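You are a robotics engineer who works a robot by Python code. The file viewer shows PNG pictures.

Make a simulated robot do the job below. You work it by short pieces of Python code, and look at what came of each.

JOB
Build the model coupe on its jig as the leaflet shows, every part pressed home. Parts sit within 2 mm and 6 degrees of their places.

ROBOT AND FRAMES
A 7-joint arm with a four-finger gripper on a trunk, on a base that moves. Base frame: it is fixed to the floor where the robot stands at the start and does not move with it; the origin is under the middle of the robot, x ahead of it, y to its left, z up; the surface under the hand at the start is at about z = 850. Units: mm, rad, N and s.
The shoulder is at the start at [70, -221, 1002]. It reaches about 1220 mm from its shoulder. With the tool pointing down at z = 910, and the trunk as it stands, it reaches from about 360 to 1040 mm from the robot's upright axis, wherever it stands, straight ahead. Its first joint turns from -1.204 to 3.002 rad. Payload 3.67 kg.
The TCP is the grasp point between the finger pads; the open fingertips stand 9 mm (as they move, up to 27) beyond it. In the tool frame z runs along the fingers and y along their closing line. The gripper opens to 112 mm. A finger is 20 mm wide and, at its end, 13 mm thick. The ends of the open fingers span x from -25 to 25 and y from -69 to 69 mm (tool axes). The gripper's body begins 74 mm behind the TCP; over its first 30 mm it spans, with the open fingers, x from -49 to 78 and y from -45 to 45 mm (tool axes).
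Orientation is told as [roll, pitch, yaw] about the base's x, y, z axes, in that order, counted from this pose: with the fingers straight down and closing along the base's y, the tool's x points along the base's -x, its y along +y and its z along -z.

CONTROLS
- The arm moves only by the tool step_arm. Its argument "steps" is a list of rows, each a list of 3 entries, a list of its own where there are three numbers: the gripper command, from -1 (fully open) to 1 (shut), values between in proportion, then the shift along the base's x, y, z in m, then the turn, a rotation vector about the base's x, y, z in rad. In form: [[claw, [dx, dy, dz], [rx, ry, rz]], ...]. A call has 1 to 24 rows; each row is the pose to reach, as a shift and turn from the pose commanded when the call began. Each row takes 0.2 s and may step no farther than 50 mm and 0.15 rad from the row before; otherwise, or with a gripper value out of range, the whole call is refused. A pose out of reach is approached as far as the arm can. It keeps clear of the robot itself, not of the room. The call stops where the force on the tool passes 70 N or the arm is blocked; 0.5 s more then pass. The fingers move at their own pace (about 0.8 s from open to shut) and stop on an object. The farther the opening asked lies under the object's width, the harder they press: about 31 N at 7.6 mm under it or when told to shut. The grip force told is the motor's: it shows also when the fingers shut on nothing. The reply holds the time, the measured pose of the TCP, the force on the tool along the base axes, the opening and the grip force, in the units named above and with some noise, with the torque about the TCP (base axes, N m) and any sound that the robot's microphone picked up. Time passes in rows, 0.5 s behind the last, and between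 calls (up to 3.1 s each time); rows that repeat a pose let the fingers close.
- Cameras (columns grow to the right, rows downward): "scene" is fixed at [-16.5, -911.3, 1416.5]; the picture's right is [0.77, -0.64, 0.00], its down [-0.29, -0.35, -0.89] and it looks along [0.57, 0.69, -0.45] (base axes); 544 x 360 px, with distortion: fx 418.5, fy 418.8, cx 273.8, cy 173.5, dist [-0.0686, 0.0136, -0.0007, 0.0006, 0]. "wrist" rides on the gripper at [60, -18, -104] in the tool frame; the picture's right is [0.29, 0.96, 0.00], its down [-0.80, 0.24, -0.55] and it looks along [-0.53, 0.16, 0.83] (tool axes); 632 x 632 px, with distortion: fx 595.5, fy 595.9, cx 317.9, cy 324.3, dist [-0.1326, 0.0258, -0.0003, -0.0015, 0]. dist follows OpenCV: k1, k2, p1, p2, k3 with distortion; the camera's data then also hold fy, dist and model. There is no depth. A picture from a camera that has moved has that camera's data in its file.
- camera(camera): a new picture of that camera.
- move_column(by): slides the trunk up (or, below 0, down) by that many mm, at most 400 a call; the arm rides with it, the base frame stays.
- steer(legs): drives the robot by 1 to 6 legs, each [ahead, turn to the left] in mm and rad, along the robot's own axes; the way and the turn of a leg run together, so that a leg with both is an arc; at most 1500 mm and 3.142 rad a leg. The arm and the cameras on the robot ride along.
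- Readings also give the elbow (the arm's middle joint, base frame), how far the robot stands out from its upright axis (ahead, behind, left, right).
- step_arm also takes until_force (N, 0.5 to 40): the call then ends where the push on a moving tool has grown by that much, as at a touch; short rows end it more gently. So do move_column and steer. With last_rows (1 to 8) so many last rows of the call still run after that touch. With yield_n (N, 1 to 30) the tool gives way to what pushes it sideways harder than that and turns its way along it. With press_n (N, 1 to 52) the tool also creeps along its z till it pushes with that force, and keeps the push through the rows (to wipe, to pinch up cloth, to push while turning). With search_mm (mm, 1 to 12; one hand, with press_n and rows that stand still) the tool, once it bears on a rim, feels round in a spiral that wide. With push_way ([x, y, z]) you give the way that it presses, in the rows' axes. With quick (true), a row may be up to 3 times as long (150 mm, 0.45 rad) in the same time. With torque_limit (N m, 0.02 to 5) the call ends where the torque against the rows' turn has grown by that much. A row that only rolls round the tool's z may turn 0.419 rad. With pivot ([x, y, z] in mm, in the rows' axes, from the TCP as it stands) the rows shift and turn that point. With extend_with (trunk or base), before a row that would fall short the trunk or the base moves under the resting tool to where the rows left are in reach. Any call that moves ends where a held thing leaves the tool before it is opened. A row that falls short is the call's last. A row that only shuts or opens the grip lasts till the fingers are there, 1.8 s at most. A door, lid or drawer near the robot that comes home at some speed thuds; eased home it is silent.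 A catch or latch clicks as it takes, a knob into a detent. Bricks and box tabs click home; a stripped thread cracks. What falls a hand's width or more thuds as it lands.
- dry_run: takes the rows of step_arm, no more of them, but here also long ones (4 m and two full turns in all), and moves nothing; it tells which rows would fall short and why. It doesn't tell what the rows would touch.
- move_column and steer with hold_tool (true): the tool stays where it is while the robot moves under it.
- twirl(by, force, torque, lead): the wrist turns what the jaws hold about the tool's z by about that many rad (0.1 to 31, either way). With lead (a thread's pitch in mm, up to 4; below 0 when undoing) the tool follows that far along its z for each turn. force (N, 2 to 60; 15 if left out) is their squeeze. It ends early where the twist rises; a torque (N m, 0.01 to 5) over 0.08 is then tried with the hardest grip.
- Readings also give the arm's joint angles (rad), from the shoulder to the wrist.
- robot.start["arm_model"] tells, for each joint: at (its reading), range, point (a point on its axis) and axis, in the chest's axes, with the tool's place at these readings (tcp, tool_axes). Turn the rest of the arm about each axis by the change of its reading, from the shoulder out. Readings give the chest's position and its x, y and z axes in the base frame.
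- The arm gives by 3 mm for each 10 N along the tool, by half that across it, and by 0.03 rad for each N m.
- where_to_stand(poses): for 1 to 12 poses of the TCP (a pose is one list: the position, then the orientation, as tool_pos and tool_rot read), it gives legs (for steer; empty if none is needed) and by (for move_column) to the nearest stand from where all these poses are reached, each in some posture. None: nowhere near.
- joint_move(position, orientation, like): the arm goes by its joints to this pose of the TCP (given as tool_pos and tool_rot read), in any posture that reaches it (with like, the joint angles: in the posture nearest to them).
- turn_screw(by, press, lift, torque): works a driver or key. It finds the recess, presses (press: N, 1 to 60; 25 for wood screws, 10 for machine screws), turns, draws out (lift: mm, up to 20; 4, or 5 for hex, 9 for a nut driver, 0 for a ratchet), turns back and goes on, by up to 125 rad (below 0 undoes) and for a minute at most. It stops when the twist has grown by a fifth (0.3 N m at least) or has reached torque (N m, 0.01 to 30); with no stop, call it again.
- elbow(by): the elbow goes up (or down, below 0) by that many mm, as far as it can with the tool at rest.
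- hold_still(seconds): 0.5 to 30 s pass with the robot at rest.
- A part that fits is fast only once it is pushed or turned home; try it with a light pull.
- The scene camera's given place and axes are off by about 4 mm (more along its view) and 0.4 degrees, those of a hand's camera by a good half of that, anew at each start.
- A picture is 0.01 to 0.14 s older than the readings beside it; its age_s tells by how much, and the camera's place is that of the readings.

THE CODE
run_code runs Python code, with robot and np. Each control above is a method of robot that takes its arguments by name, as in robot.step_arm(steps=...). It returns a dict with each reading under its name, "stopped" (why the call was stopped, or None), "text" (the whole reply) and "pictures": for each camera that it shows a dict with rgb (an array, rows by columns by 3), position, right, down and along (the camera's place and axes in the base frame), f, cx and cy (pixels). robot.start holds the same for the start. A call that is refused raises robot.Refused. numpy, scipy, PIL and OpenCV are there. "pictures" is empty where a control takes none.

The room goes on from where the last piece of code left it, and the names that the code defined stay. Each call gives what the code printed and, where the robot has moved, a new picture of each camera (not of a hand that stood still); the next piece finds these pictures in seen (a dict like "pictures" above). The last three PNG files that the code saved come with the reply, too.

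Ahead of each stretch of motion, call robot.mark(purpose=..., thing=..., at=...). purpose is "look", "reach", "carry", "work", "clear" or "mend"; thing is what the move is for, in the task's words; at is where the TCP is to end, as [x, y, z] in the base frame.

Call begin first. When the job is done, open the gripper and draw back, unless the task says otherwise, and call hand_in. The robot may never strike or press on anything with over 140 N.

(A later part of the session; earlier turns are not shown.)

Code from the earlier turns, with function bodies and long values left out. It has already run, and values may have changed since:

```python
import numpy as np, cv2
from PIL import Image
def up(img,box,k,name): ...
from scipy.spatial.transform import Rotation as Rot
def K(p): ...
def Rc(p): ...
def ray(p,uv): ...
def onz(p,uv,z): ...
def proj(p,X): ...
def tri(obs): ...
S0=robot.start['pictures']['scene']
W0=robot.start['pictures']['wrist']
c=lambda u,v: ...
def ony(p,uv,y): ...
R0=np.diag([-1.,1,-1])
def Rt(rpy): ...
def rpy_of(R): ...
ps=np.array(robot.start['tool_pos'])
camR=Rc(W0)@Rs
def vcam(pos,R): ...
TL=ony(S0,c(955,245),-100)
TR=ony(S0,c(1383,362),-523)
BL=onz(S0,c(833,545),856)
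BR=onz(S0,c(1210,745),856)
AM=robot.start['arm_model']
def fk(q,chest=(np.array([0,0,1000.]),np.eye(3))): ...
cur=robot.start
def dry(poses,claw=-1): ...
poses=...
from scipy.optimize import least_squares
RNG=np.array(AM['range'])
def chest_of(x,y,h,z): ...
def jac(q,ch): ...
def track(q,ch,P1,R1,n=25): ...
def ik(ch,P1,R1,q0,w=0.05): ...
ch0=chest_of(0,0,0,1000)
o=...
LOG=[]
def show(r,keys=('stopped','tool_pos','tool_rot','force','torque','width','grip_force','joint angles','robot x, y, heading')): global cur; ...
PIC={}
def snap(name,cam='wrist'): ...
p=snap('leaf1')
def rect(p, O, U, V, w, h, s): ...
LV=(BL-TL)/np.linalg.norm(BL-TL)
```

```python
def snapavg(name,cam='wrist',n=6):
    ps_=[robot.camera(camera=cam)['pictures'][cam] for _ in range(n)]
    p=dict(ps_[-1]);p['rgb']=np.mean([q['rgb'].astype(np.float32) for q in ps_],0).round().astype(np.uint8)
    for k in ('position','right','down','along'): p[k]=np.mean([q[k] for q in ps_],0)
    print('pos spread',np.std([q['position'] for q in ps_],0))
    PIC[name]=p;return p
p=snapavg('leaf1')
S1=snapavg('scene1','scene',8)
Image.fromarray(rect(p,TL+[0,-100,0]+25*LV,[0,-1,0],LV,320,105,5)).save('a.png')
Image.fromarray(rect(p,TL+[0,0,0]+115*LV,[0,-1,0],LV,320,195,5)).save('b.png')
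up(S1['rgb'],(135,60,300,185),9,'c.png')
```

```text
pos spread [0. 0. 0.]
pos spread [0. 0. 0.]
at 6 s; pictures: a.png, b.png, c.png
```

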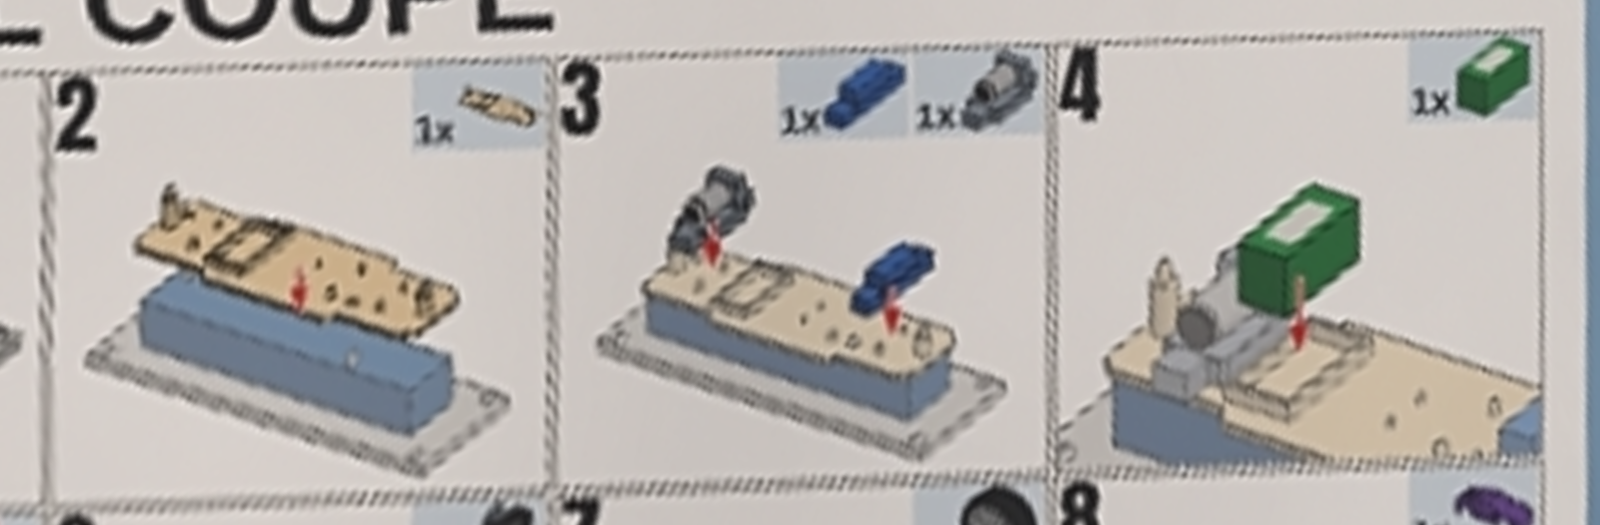

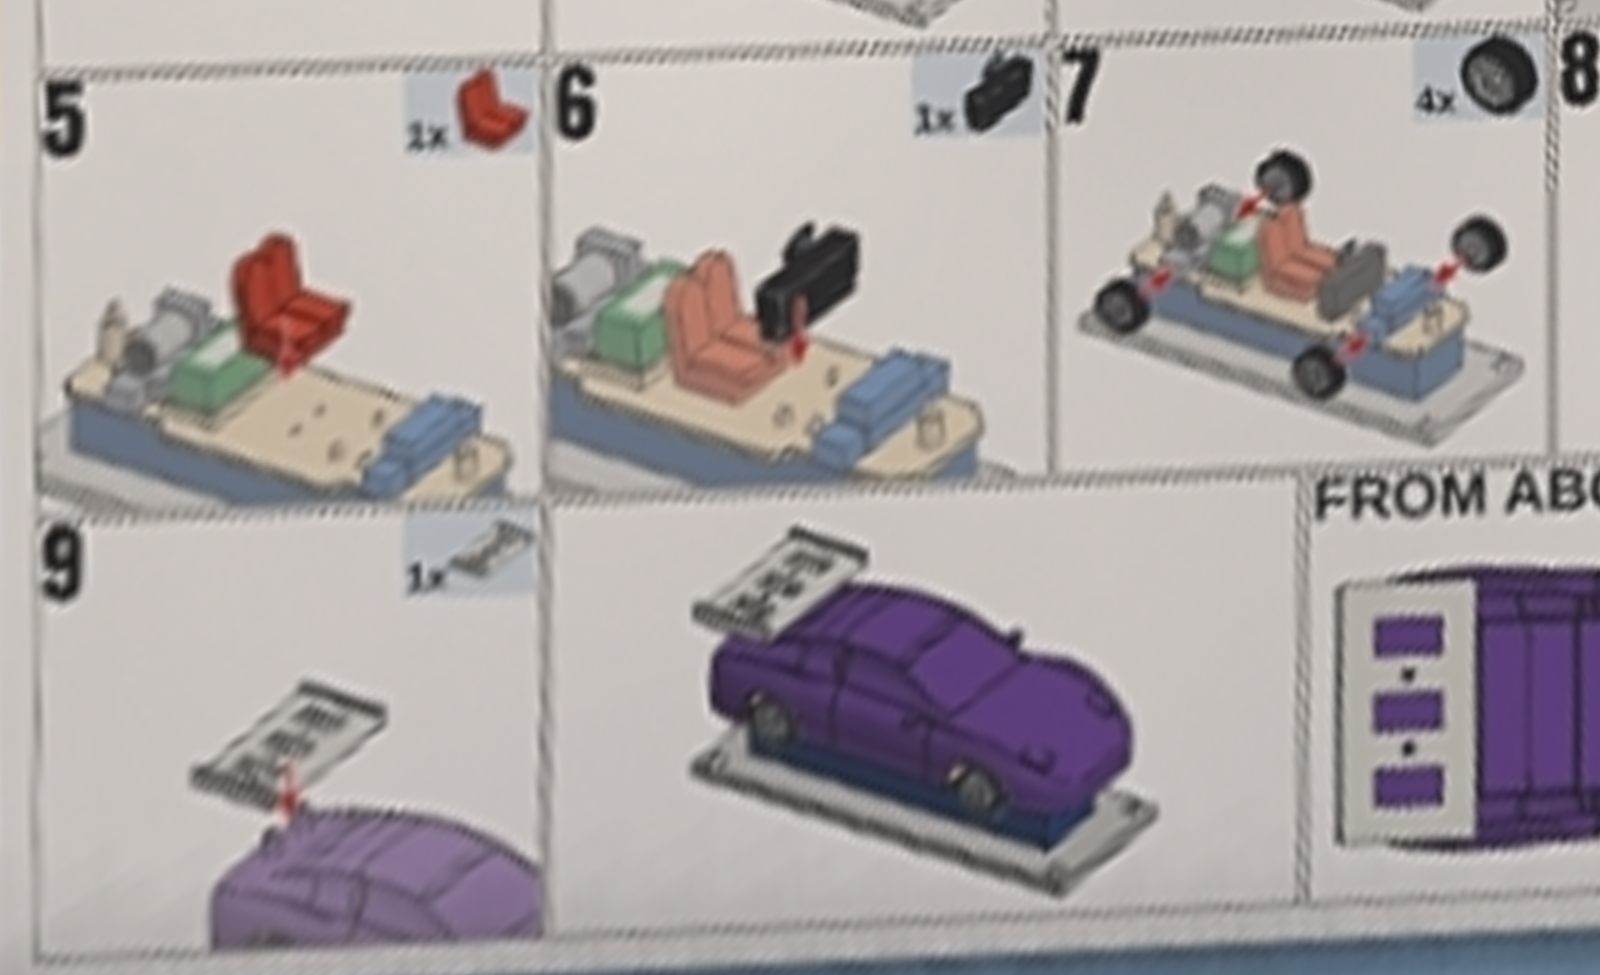

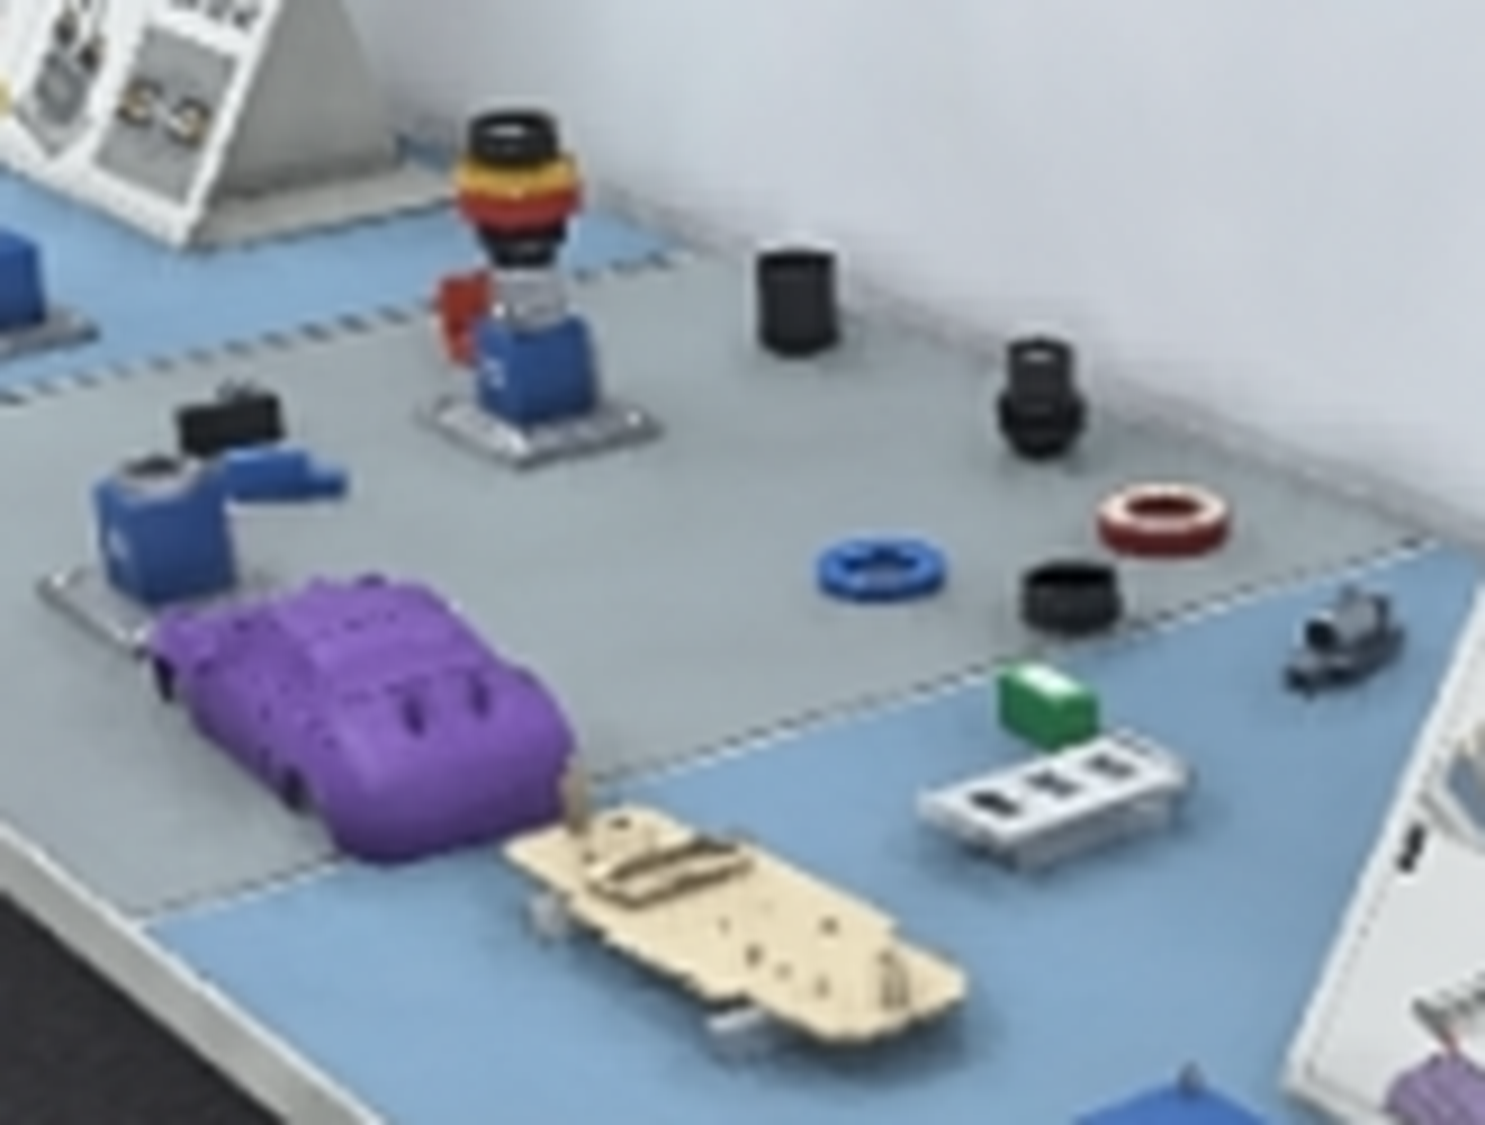

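```python
robot.mark(purpose='reach',thing='chassis',at=[706,205,1412])
show(robot.steer(legs=[[0,0.85]]))
p=snap('over1')
def top(p,cx,cy,z,w,h,s):
    # view from above: up = +x, left = +y
    return rect(p,[cx+h/2,cy+w/2,z],[0,-1,0],[-1,0,0],w,h,s)
def grid(img,cx,cy,w,h,s,step=50,col=(255,255,0)):
    img=img.copy()
    for x in np.arange(np.ceil((cx-h/2)/step)*step,cx+h/2,step):
        v=int(round((cx+h/2-x)*s));cv2.line(img,(0,v),(14,v),col,1);cv2.putText(img,f'{x:g}',(16,v+4),0,0.45,col,1)
        for y in np.arange(np.ceil((cy-w/2)/step)*step,cy+w/2,step):
            u=int(round((cy+w/2-y)*s));cv2.drawMarker(img,(u,v),col,cv2.MARKER_CROSS,5,1)
    for y in np.arange(np.ceil((cy-w/2)/step)*step,cy+w/2,step):
        u=int(round((cy+w/2-y)*s));cv2.line(img,(u,0),(u,14),col,1);cv2.putText(img,f'{y:g}',(u-14,28),0,0.45,col,1)
    return img
def topv(p,cx,cy,z,w,h,s,name='a.png',step=50):
    Image.fromarray(grid(top(p,cx,cy,z,w,h,s),cx,cy,w,h,s,step)).save(name)
topv(p,780,560,860,800,560,2)
```

```text
stopped: None; tool_pos: [704.5, 207.6, 1412.9]; tool_rot: [-0.001, -0.001, 1.004]; force: [0.2, 0.7, 0.4]; torque: [-0.02, 0.01, 0.04]; width: 111.7; grip_force: 0.2; joint angles: [2.96, -0.058, -0.604, 1.901, 0.166, -1.129, -0.66]; robot x, y, heading: [5.3, -4.3, 1.005]
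at 9 s; pictures: scene, wrist, a.png
```

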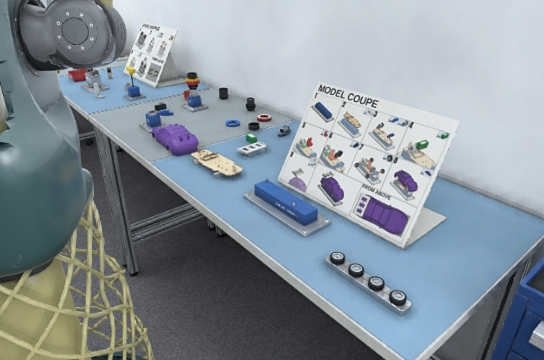

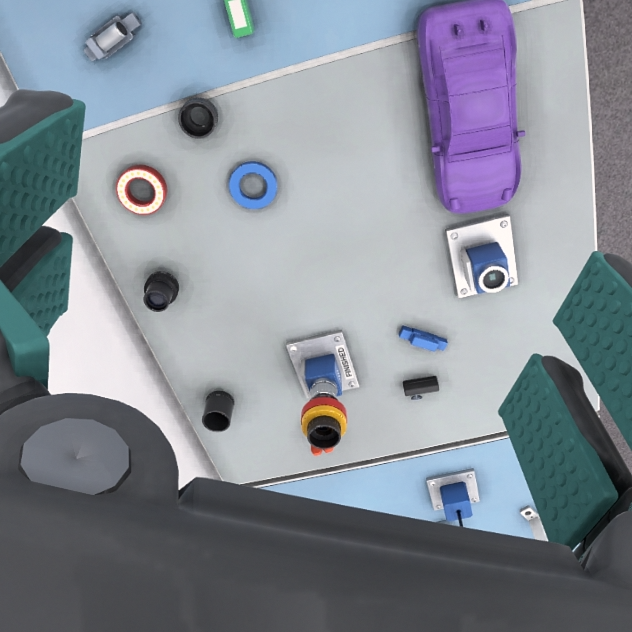

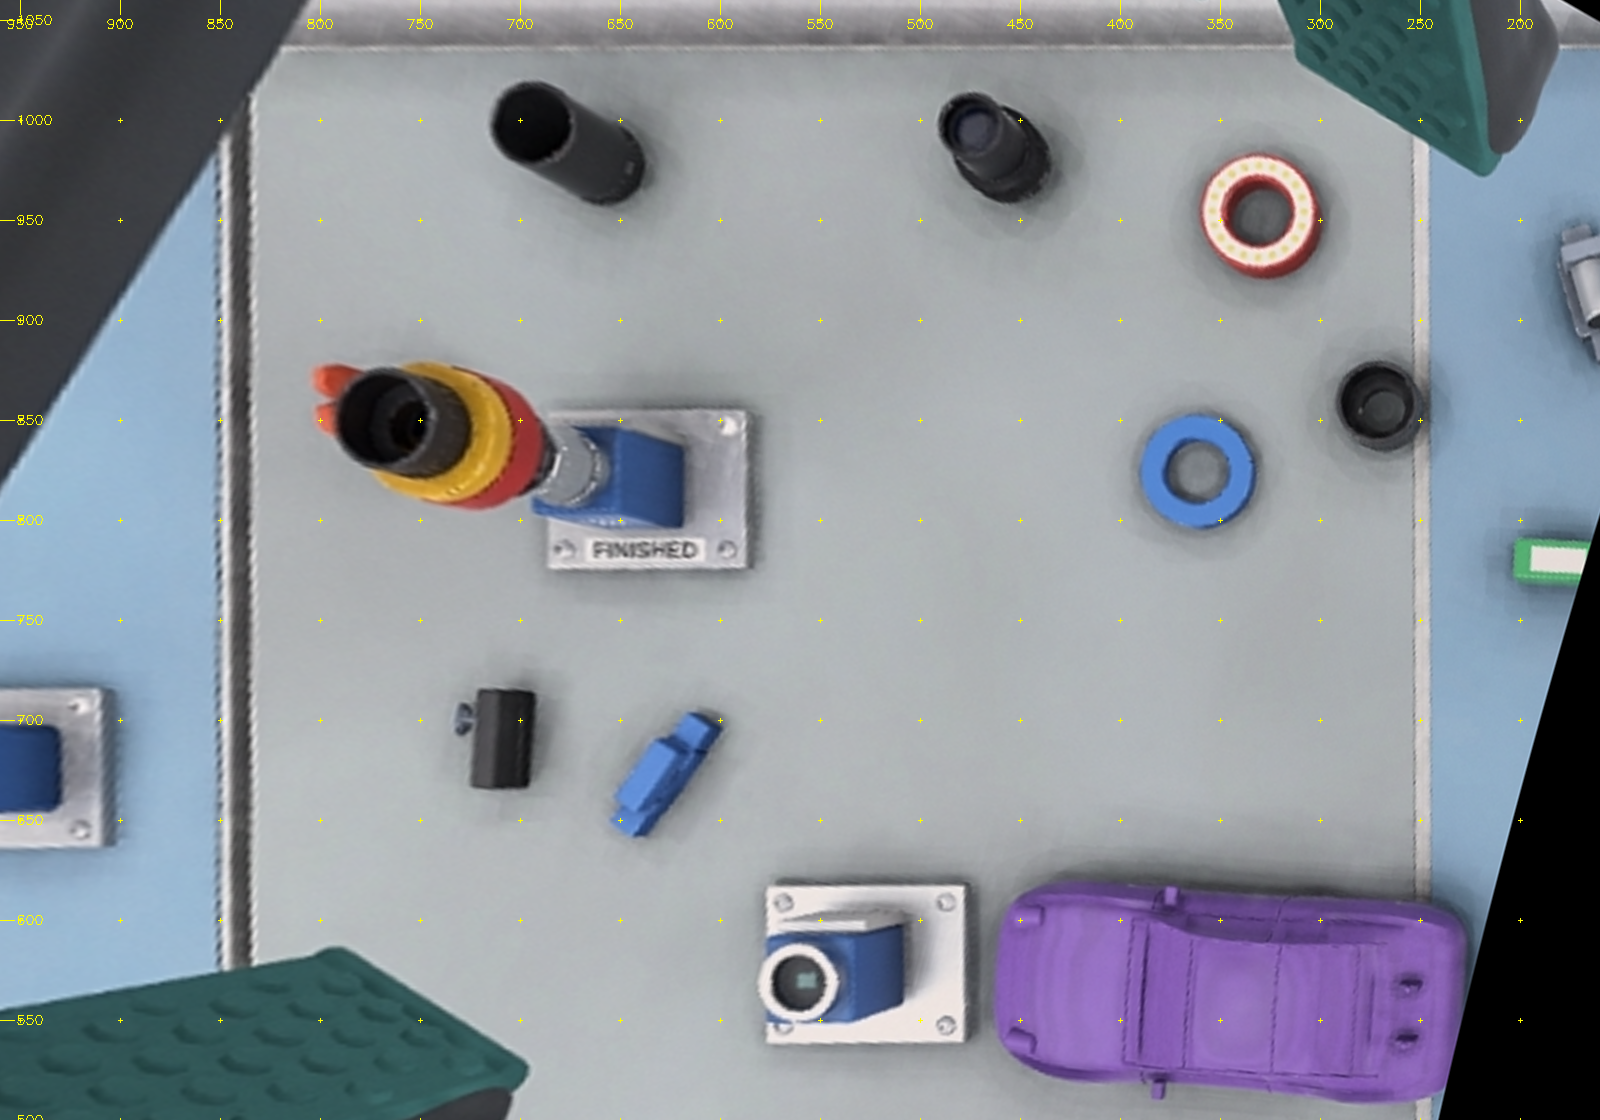

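```python
robot.mark(purpose='reach',thing='chassis',at=[717,170,1412])
show(robot.steer(legs=[[0,0.566],[330,0],[0,-1.05]]))
print(cur['text'])
p=snap('over2')
```

```text
stopped: None; tool_pos: [719.3, 193.4, 1411.7]; tool_rot: [0.0, -0.001, 0.534]; force: [0.2, 0.1, 0.9]; torque: [-0.02, 0.03, 0.0]; width: 111.7; grip_force: 0.1; joint angles: [2.962, -0.056, -0.602, 1.899, 0.164, -1.129, -0.66]; robot x, y, heading: [-3.7, 325.7, 0.532]
time: 15.1
tool_pos: [719.3, 193.4, 1411.7]
tool_rot: [0.0, -0.001, 0.534]
force: [0.2, 0.1, 0.9]
torque: [-0.02, 0.03, 0.0]
width: 111.7
grip_force: 0.1
joint angles: [2.962, -0.056, -0.602, 1.899, 0.164, -1.129, -0.66]
elbow: [274.5, 244.5, 1807.1]
trunk travel left (down, up): [-748.0, 92.0]
robot x, y, heading: [-3.7, 325.7, 0.532]
stands out: [618.0, 280.0, 300.0, 562.0]
chest position: [-1.1, 330.8, 1300.1]
chest axes: [[0.8616, 0.5075, -0.0004], [-0.5075, 0.8616, 0.0], [0.0004, 0.0002, 1.0]]
at 15 s; pictures: scene, wrist
```

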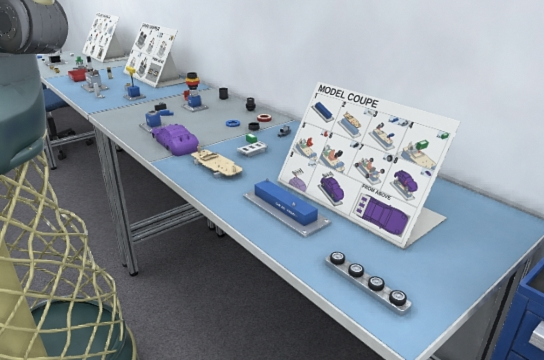

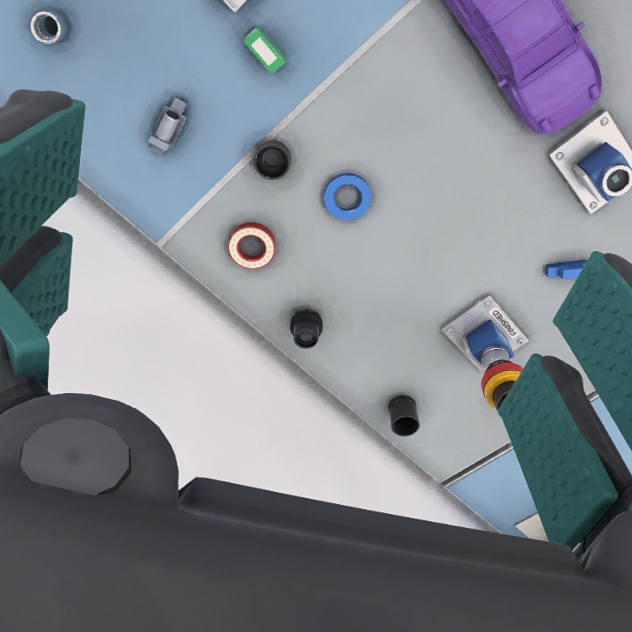

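```python
from scipy.interpolate import CubicSpline, PchipInterpolator
from scipy.spatial.transform import Slerp
CMD={'p':np.array(cur['tool_pos'],float),'R':Rt(cur['tool_rot']),'claw':-1.0}
def resync():
    CMD['p']=np.array(cur['tool_pos'],float);CMD['R']=Rt(cur['tool_rot'])
def claw_for(w): return float(np.clip(1-2*w/112.,-1,1))
def asR(r): 
    r=np.array(r,float); return r if r.shape==(3,3) else Rt(r)
def plan(wps,claw=None,step=42,astep=0.125,blend=40,hold=0):
    # wps: list of (pos, rot); corners are rounded; eased at both ends
    P=[CMD['p']]+[np.array(w[0],float) for w in wps];Rs_=[CMD['R']]+[asR(w[1]) for w in wps]
    L=[max(np.linalg.norm(P[i+1]-P[i]),Rot.from_matrix(Rs_[i+1]@Rs_[i].T).magnitude()*step/astep,1e-3) for i in range(len(P)-1)]
    s=np.r_[0,np.cumsum(L)];T=s[-1];sl=Slerp(s,Rot.from_matrix(Rs_));P=np.array(P)
    def pos(t): return np.array([np.interp(t,s,P[:,k]) for k in range(3)])
    def spos(t):
        for i in range(1,len(s)-1):
            b=min(blend,L[i-1]/2,L[i]/2)
            if abs(t-s[i])<b:
                u=(t-s[i]+b)/(2*b);return (1-u)**2*pos(s[i]-b)+2*u*(1-u)*P[i]+u*u*pos(s[i]+b)
        return pos(t)
    n=1
    while True:
        w=np.ones(n)
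        if n>=3: w[0]=0.55;w[-1]=0.4
        if n>=6: w[-2]=0.8
        if T/w.sum()<=step: break
        n+=1
    ts=np.minimum(np.cumsum(w)/w.sum()*T,T)
    c0=CMD['claw'];c1=c0 if claw is None else claw
    out=[(c1,spos(t),sl(t).as_matrix()) for t in ts]
    out+= [out[-1]]*hold
    return out
def rows_of(pl):
    return [[float(c_),((p_-CMD['p'])/1000).tolist(),Rot.from_matrix(R_@CMD['R'].T).as_rotvec().tolist()] for c_,p_,R_ in pl]
def dryp(pl):
    k=int(np.ceil(len(pl)/23));sub=pl[::-1][::k][::-1]
    return robot.dry_run(steps=rows_of(sub))['text']
def chest_now():
    return (np.array(cur['chest position']),np.array(cur['chest axes']).T)
def simq(pl,q=None,ch=None):
    q=np.array(cur['joint angles']) if q is None else q;ch=ch or chest_now();Q=[]
    for c_,p_,R_ in pl: q=track(q,ch,p_,R_,1)[-1];Q.append(q)
    return np.array(Q)
def run(pl,check=True,**kw):
    if check:
        t=dryp(pl)
        if 'fall short' in t: print('NOT RUN:',t);return None
    r=None
    while pl:
        part,pl=pl[:24],pl[24:]
        r=robot.step_arm(steps=rows_of(part),**kw)
        CMD['claw']=part[-1][0]
        if r['stopped'] or any(k in kw for k in ('press_n','yield_n')):
            show(r);resync();return r
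        CMD['p'],CMD['R']=part[-1][1].copy(),part[-1][2].copy()
    show(r);print('  err vs cmd',np.array(r['tool_pos'])-CMD['p'],np.round(Rot.from_matrix(Rt(r['tool_rot'])@CMD['R'].T).as_rotvec()*1000,1),'mrad')
    return r
print(fk(cur['joint angles'],chest_now())[0])
pins=[tri([(S0,((882+.5)/6-.5+120,(716+.5)/6-.5+60)),(PIC['leaf1'],(547,119))]),tri([(S0,((203+.5)/6-.5+260,(797+.5)/6-.5+70)),(PIC['leaf1'],(449,30))])]
print(pins)
for pos,rpy in [([600,10,1100],[0,-0.12,-1.6]),([590,40,1120],[0,-0.1,-1.7]),([590,-10,1100],[0,0,-1.75])]:
    q=vcam(pos,Rt(rpy));print(q['position'],proj(q,[pins[0][0],pins[1][0],[540,-345,860],[630,-345,860],[540,-100,860],[630,-100,860],[580,0,870],[580,100,870]]).round().tolist())
pl=plan([([590,-10,1100],[0,0,-1.75])]);print(len(pl),dryp(pl));print(simq(pl)[::3])
```

```text
[ 719.68  195.03 1413.14]
[(array([ 596.16, -143.69,  903.54]), [array([0., 0.]), array([0., 0.])]), (array([ 568.46, -280.56,  904.55]), [array([0.1, 0.1]), array([ 0.3, -0.1])])]
[ 584.52   82.99 1196.86] [[258.0, 291.0], [188.0, 422.0], [158.0, 422.0], [257.0, 442.0], [191.0, 175.0], [330.0, 210.0], [289.0, 35.0], [342.0, -182.0]]
[ 581.63  112.24 1218.29] [[292.0, 323.0], [236.0, 446.0], [208.0, 448.0], [302.0, 460.0], [223.0, 223.0], [352.0, 243.0], [301.0, 94.0], [329.0, -97.0]]
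[ 583.44   52.57 1204.84] [[302.0, 319.0], [246.0, 472.0], [215.0, 481.0], [319.0, 490.0], [221.0, 214.0], [364.0, 229.0], [300.0, 56.0], [321.0, -159.0]]
20 every row is in reach
[[ 2.95 -0.06 -0.62  1.92  0.18 -1.11 -0.62]
 [ 2.9  -0.1  -0.72  2.03  0.28 -1.01 -0.42]
 [ 2.83 -0.12 -0.82  2.12  0.39 -0.92 -0.22]
 [ 2.75 -0.11 -0.9   2.2   0.51 -0.84 -0.04]
 [ 2.67 -0.07 -0.97  2.26  0.64 -0.75  0.13]
 [ 2.59  0.   -1.02  2.31  0.79 -0.68  0.28]
 [ 2.53  0.09 -1.04  2.34  0.94 -0.61  0.42]]
at 15 s; pictures: scene, wrist
```

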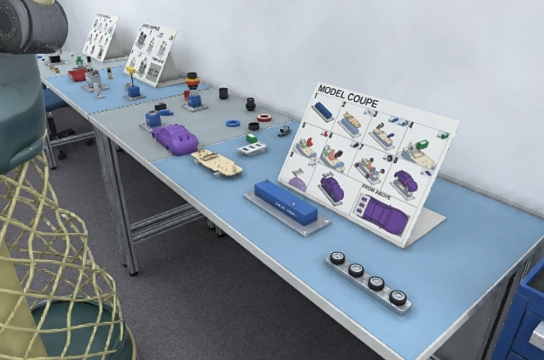

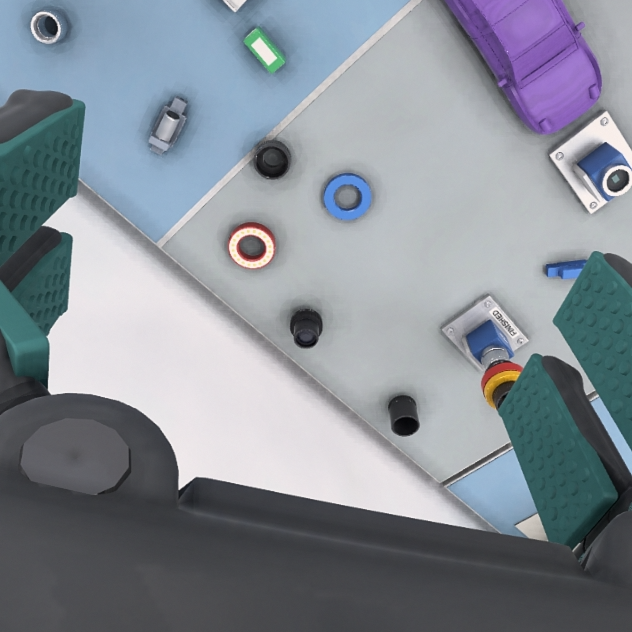

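```python
robot.mark(purpose='look',thing='jig',at=[590,10,1100])
run(plan([([590,10,1100],[0,-0.08,-1.68])]))
p=snapavg('jig1',n=4)
topv(p,585,-220,897,300,130,5,step=20)
```

```text
stopped: None; tool_pos: [590.6, 7.6, 1101.5]; tool_rot: [-0.004, -0.077, -1.684]; force: [-0.4, 0.4, -0.9]; torque: [-0.02, -0.04, 0.02]; width: 111.7; grip_force: 0.1; joint angles: [2.477, 0.028, -1.007, 2.367, 0.983, -0.564, 0.422]; robot x, y, heading: [-3.7, 325.7, 0.533]
  >> joints allow a turn about the tool's z of: [2.793, -4.887]
  err vs cmd [ 0.6 -2.4  1.5] [ 3.4  3.6 -4.3] mrad
pos spread [0. 0. 0.]
at 19 s; pictures: scene, wrist, a.png
```

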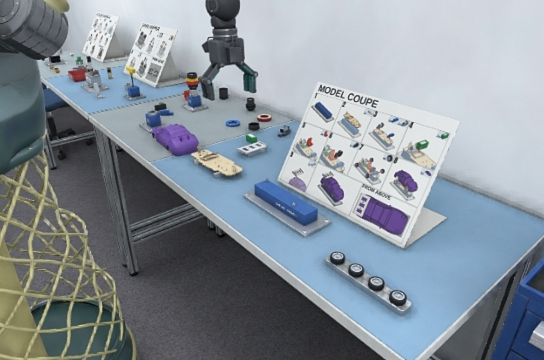

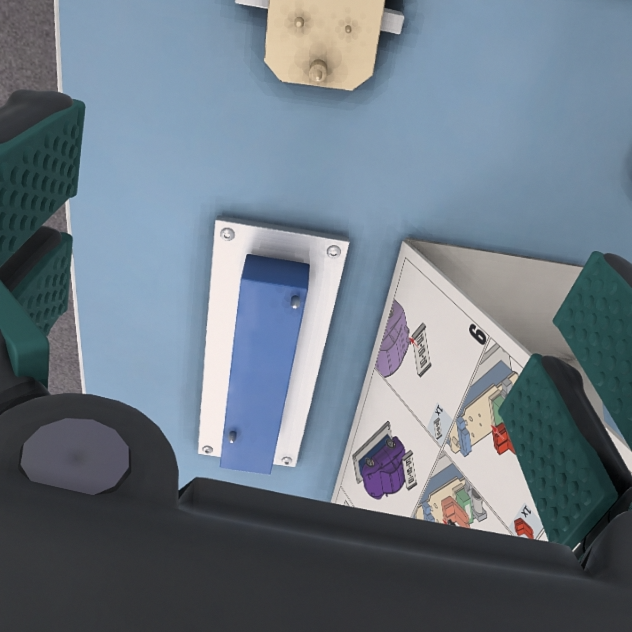

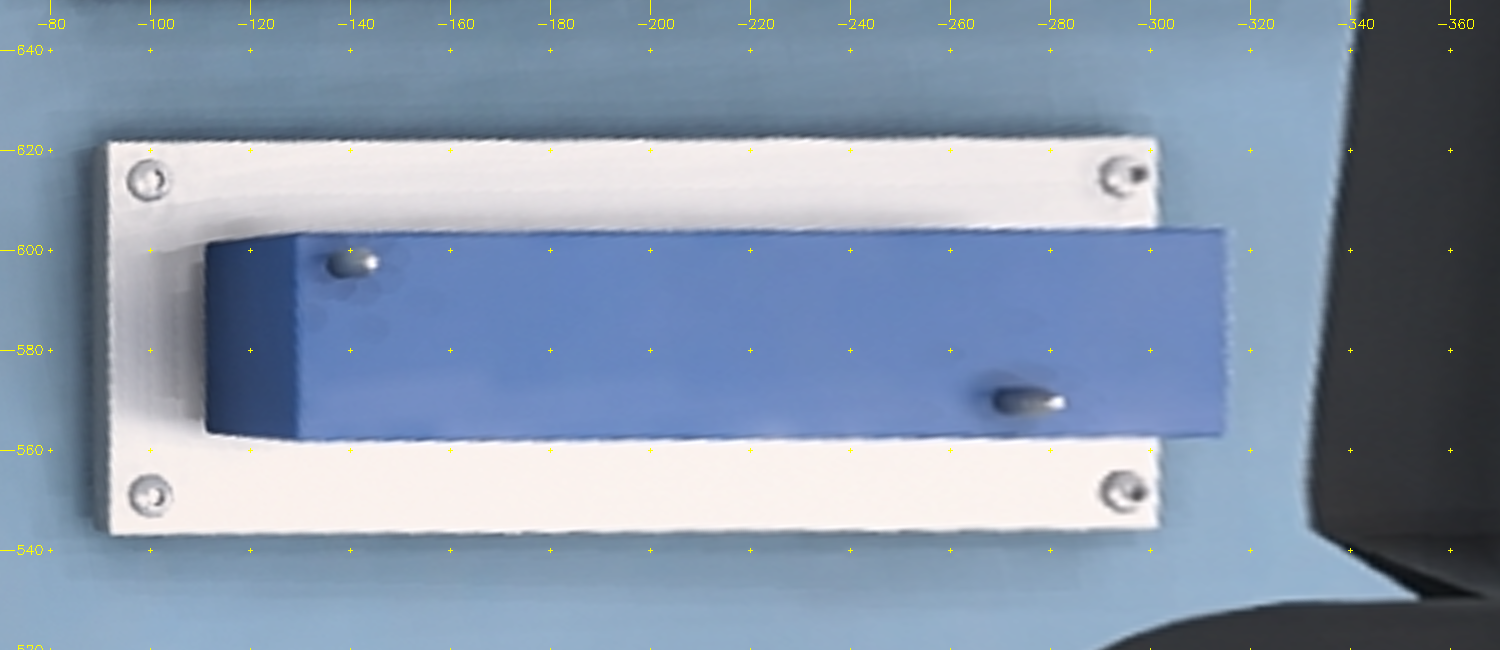

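```python
for n in ('leaf0','leaf1','over1','over2','jig1'):
    print(n,PIC[n]['position'])
def implied(p,r):
    R=Rt(r['tool_rot']);return R.T@(p['position']-np.array(r['tool_pos'])),(Rot.from_matrix((Rc(p)@R).T@camR).as_rotvec()*1000)
for n,r in zip(('leaf0','leaf1','over1','over2','jig1'),LOG): print(n,implied(PIC[n],r))
robot.mark(purpose='reach',thing='chassis',at=[584,140,1015])
run(plan([([584,140,1015],[0,0.14,-1.62])]))
p=snapavg('ch1',n=4)
topv(p,585,95,872,240,120,6,step=20)
print(implied(p,cur))
```

```text
leaf0 [ 491.9 -502.3 1516.7]
leaf1 [ 560.9 -424.  1517.1]
over1 [ 686.1  145.7 1517.9]
over2 [ 676.2  147.6 1516.8]
jig1 [ 579.4   78.3 1200.7]
leaf0 (array([  60.1 ,  -18.  , -104.94]), array([-1.23,  0.77, -1.46]))
leaf1 (array([  60.69,  -18.79, -104.94]), array([ 2.9 ,  0.16, -1.57]))
over1 (array([  61.99,  -17.82, -105.04]), array([-0.75,  0.18, -2.41]))
over2 (array([  60.31,  -17.49, -105.16]), array([0.47, 0.63, 0.9 ]))
jig1 (array([  61.15,  -19.53, -104.14]), array([-2.33, -1.24, -2.98]))
stopped: None; tool_pos: [581.7, 140.1, 1017.2]; tool_rot: [-0.002, 0.142, -1.622]; force: [0.0, 0.1, 0.1]; torque: [0.01, -0.02, -0.05]; width: 111.7; grip_force: 0.0; joint angles: [2.531, 0.202, -0.663, 2.428, 1.26, -0.386, 0.253]; robot x, y, heading: [-3.7, 325.7, 0.533]
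  >> joints allow a turn about the tool's z of: [2.793, -5.585]
  err vs cmd [-2.3  0.1  2.2] [ 2.1  1.9 -1.7] mrad
pos spread [0. 0. 0.]
(array([  60.53,  -19.75, -102.83]), array([ 1.59, -0.93, -3.1 ]))
at 21 s; pictures: scene, wrist, a.png
```

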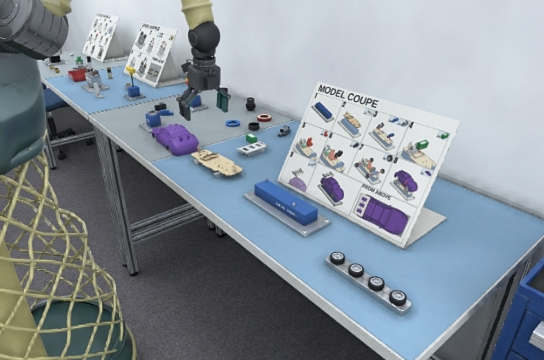

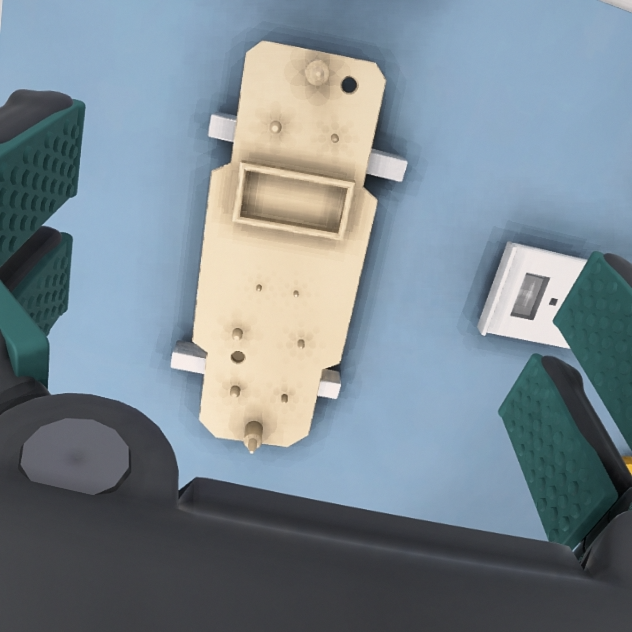

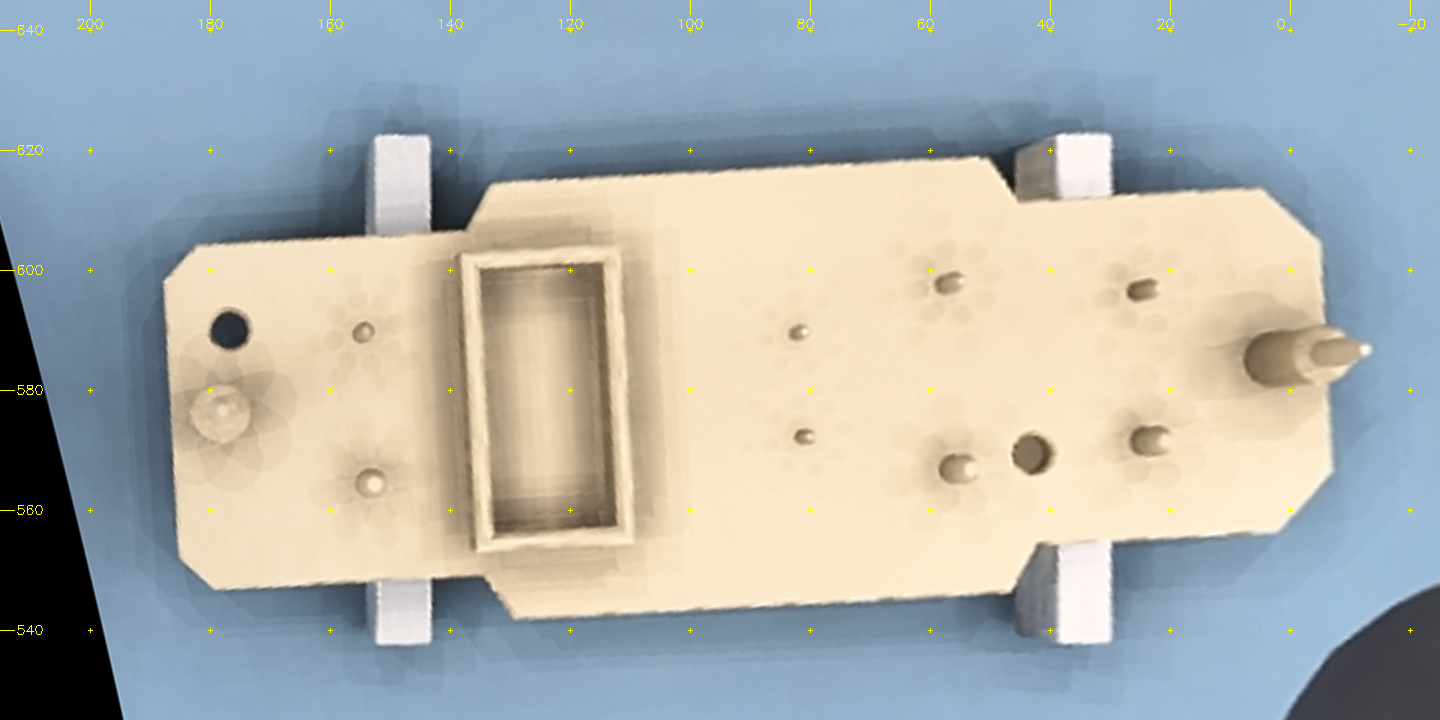

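```python
r=robot.camera(camera='wrist');print(r.keys());print(r['text'])
print(r['pictures']['wrist']['position'],PIC['ch1']['position'],seen['wrist']['position'])
def tiles(items,name='a.png',half=12,k=12,cols=5):
    # items: (label,pic,(u,v)) ; crosshair at the given point, ticks each pixel pair
    T=[]
    for lab,p,(u,v) in items:
        n=2*half*k
        M=np.array([[1/k,0,u-(n/2-.5)/k],[0,1/k,v-(n/2-.5)/k]])
        t=cv2.warpAffine(p['rgb'],M,(n,n),flags=cv2.INTER_CUBIC|cv2.WARP_INVERSE_MAP)
        m=n//2
        for d in (-1,1):
            cv2.line(t,(m+d*6,m),(m+d*18,m),(255,0,0),1);cv2.line(t,(m,m+d*6),(m,m+d*18),(255,0,0),1)
        t[m-1:m+1,m-1:m+1]=(255,0,0)
        cv2.putText(t,f'{lab} {u:.1f},{v:.1f}',(3,14),0,0.45,(255,255,0),1);t[-1]=0;t[:,-1]=0
        T.append(t)
    while len(T)%cols: T.append(np.zeros_like(T[0]))
    Image.fromarray(np.vstack([np.hstack(T[i:i+cols]) for i in range(0,len(T),cols)])).save(name)
PIC['W0']=W0
scr={'A':tri([(PIC['jig1'],(227,234)),(PIC['leaf1'],(576,75))])[0],'B':tri([(PIC['jig1'],(333,251)),(PIC['leaf1'],(539,133))])[0],'C':tri([(PIC['jig1'],(207,450)),(W0,(540,132))])[0],'D':tri([(PIC['jig1'],(287,461)),(W0,(493,233))])[0]}
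print(scr)
it=[]
for n in ('W0','leaf0','leaf1','jig1'):
    for k_,X in scr.items():
        uv=proj(PIC[n],X)[0]
        if 3<uv[0]<629 and 3<uv[1]<629: it.append((n+k_,PIC[n],uv))
tiles(it)
Image.fromarray(PIC['leaf0']['rgb']).save('b.png')
```

```text
dict_keys(['stopped', 'text', 'taken', 'pictures'])
taken
[ 564.5  186.4 1127.6] [ 564.5  186.4 1127.6] [ 564.5  186.4 1127.6]
{'A': array([ 545.71, -122.65,  858.57]), 'B': array([ 617.1 , -122.11,  858.55]), 'C': array([ 547.01, -343.83,  857.74]), 'D': array([ 618.63, -342.86,  857.9 ])}
at 21 s; pictures: a.png, b.png
```

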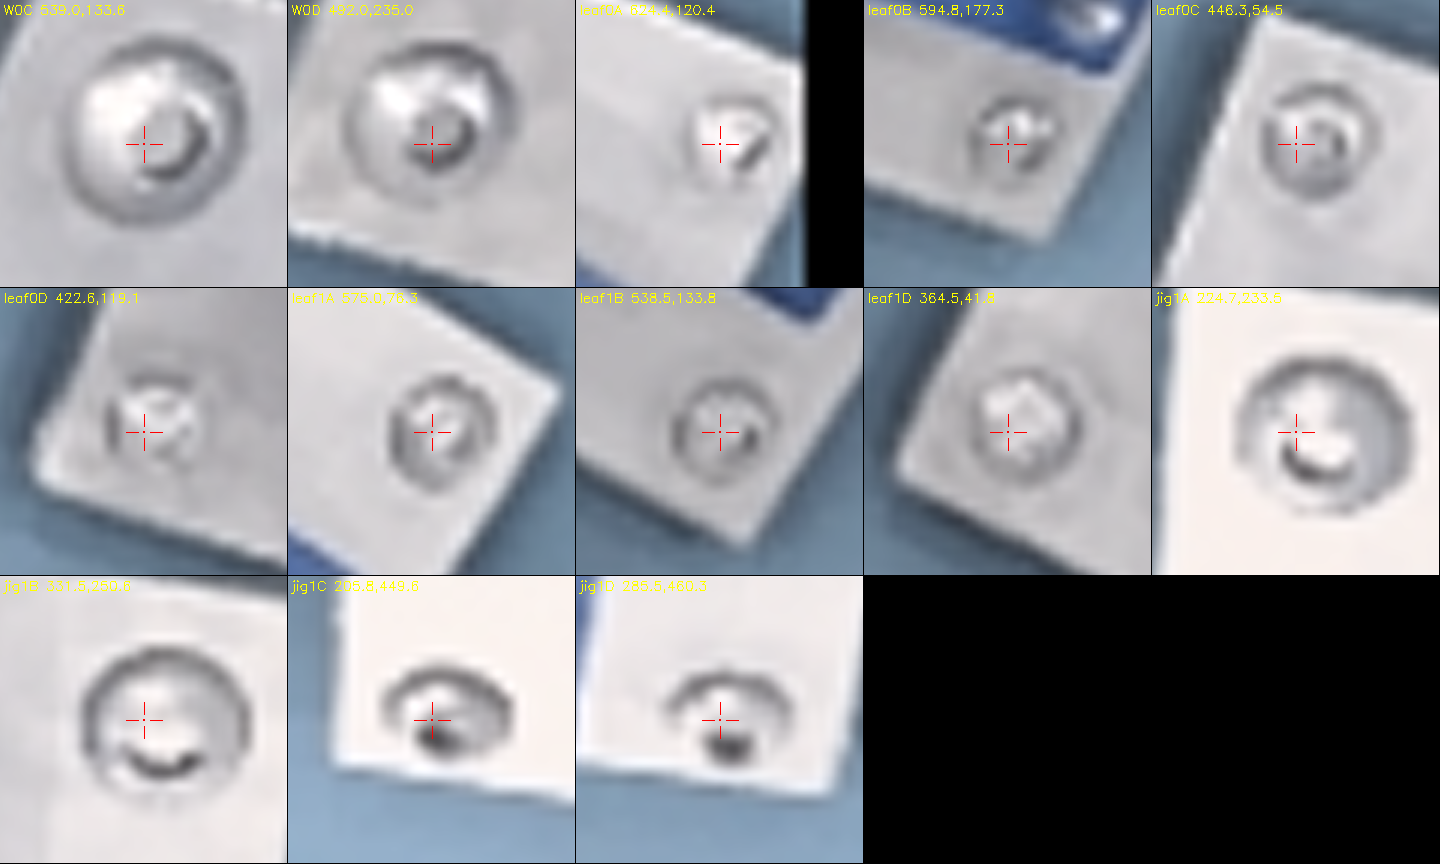

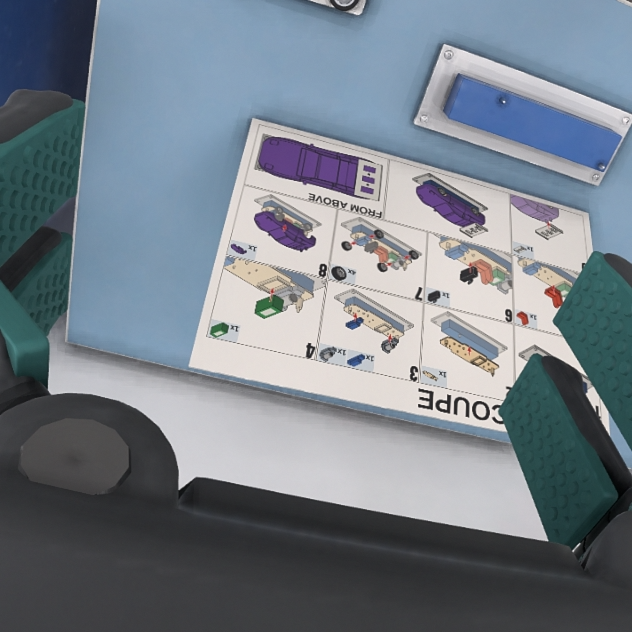

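```python
from scipy.ndimage import map_coordinates, gaussian_filter
print(LOG[-1]['pictures']['wrist']['position'],LOG[-1]['pictures']['wrist']['age_s'],LOG[-2]['pictures']['wrist']['position'],PIC['jig1']['position'])
def adj(p,d,e=None):
    # d: mount correction in camera axes (mm, mrad); e: per-picture correction
    d=np.array(d,float)+(0 if e is None else np.array(e));q=dict(p);M=Rc(p)
    U,_,Vt=np.linalg.svd(M);M=U@Vt
    q['position']=np.array(p['position'])+M.T@d[:3];M=Rot.from_rotvec(d[3:]/1000).as_matrix()@M
    q['right'],q['down'],q['along']=M;return q
def proj(p,X):
    cc=(np.atleast_2d(np.array(X,float))-np.array(p['position']))@Rc(p).T
    x=cc[:,0]/cc[:,2];y=cc[:,1]/cc[:,2];r2=x*x+y*y;k1,k2,p1,p2,k3=p['dist'];f=1+k1*r2+k2*r2*r2
    return np.c_[p['f']*(x*f+2*p1*x*y+p2*(r2+2*x*x))+p['cx'],p['fy']*(y*f+p1*(r2+2*y*y)+2*p2*x*y)+p['cy']]
FM=np.zeros((632,632),np.uint8)
for poly in ([(0,84),(72,88),(90,98),(84,200),(77,235),(72,310),(54,335),(54,388),(130,398),(182,460),(190,472),(580,538),(535,530),(492,412),(530,348),(565,350),(548,320),(592,246),(632,250),(632,632),(0,632)],):
    cv2.fillPoly(FM,[np.array(poly,np.int32)],1)
def edge_meas(p,A,B,rng=3.0,mask=FM,sp=3.0,trim=2.5,ming=3.0):
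    a,b=proj(p,[A,B]);Lp=np.linalg.norm(b-a)
    if not np.isfinite(Lp) or Lp<2*trim+1 or Lp>3000: return np.zeros(0),np.zeros((0,2)),np.zeros((0,2))
    t=np.linspace(trim/Lp,1-trim/Lp,max(2,int(Lp/sp)));X=A+t[:,None]*(B-A);uv=proj(p,X);tg=proj(p,X+(B-A)*1e-3)-uv;tg/=np.linalg.norm(tg,axis=1)[:,None]
    nr=np.c_[-tg[:,1],tg[:,0]];H,W=p['rgb'].shape[:2]
    ok=(uv[:,0]>5)&(uv[:,0]<W-6)&(uv[:,1]>5)&(uv[:,1]<H-6)
    if mask is not None: ok[ok]&=mask[uv[ok,1].round().astype(int),uv[ok,0].round().astype(int)]==0
    t,uv,nr,tg=t[ok],uv[ok],nr[ok],tg[ok]
    if not len(t): return t,uv,nr
    if '_g' not in p: p['_g']=gaussian_filter(p['rgb'].astype(np.float32),(0.6,0.6,0))
    s=np.arange(-rng-.5,rng+.51,.25);prof=0
    for o in (-1,0,1):
        P=uv[:,None]+s[None,:,None]*nr[:,None]+o*tg[:,None]
        prof=prof+np.stack([map_coordinates(p['_g'][...,ch],[P[...,1],P[...,0]],order=1) for ch in range(3)],-1)/3
    g=np.linalg.norm(prof[:,4:]-prof[:,:-4],axis=2);ss=s[2:-2];i=g.argmax(1);good=(i>0)&(i<len(ss)-1)&(g.max(1)>ming)
    off=np.zeros(len(t))
    for j in np.where(good)[0]:
        lo,hi=max(0,i[j]-3),min(len(ss),i[j]+4);w=np.maximum(g[j,lo:hi]-0.6*g[j,i[j]],0);off[j]=(w*ss[lo:hi]).sum()/w.sum()
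    return t[good],(uv+off[:,None]*nr)[good],nr[good]
def Rz(a): return Rot.from_euler('z',a).as_matrix()
def loop(P): return [(P[i],P[(i+1)%len(P)]) for i in range(len(P))]
def draw(p,segs,name=None,box=None,k=3,col=(255,0,0),pts=None):
    H,W=p['rgb'].shape[:2];box=box or (0,0,W,H);x0,y0,x1,y1=box
    im=cv2.resize(p['rgb'][y0:y1,x0:x1],None,fx=k,fy=k,interpolation=cv2.INTER_CUBIC)
    for A,B in segs:
        uv=(proj(p,np.linspace(A,B,8))-[x0,y0]+.5)*k-.5
        if np.abs(uv).max()<1e4: cv2.polylines(im,[(uv*16).round().astype(np.int32)],False,col,1,cv2.LINE_AA,4)
    for X in (pts if pts is not None else []):
        uv=(proj(p,X)[0]-[x0,y0]+.5)*k-.5
        if np.abs(uv).max()<1e4: cv2.drawMarker(im,tuple(int(round(x)) for x in uv),(0,255,0),cv2.MARKER_CROSS,9,1)
    if name: Image.fromarray(im).save(name)
    return im
for n in ('jig1','leaf0','leaf1'):
    print(n,[onz(PIC[n],uv,z).round(1) for uv,z in {'jig1':[((217,219),856),((349.5,240.5),856),((197.5,453),856),((295.5,466),856),((242,281),896),((309,290),896),((220,467.5),896),((271,473),896)],'leaf0':[((444,44),856),((414,121),856),((598,185),856)],'leaf1':[((585.5,72),856),((541,143),856),((355,44.5),856)]}[n]])
topv(PIC['ch1'],581,90,872,210,95,7.5,step=10)
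```

```text
Traceback (most recent call last):
  File "code14", line 3, in <module>
    print(LOG[-1]['pictures']['wrist']['position'],LOG[-1]['pictures']['wrist']['age_s'],LOG[-2]['pictures']['wrist']['position'],PIC['jig1']['position'])
          ~~~~~~~~~~~~~~~~~~~^^^^^^^^^
KeyError: 'wrist'
at 21 s; pictures: none, as the robot has not moved
```

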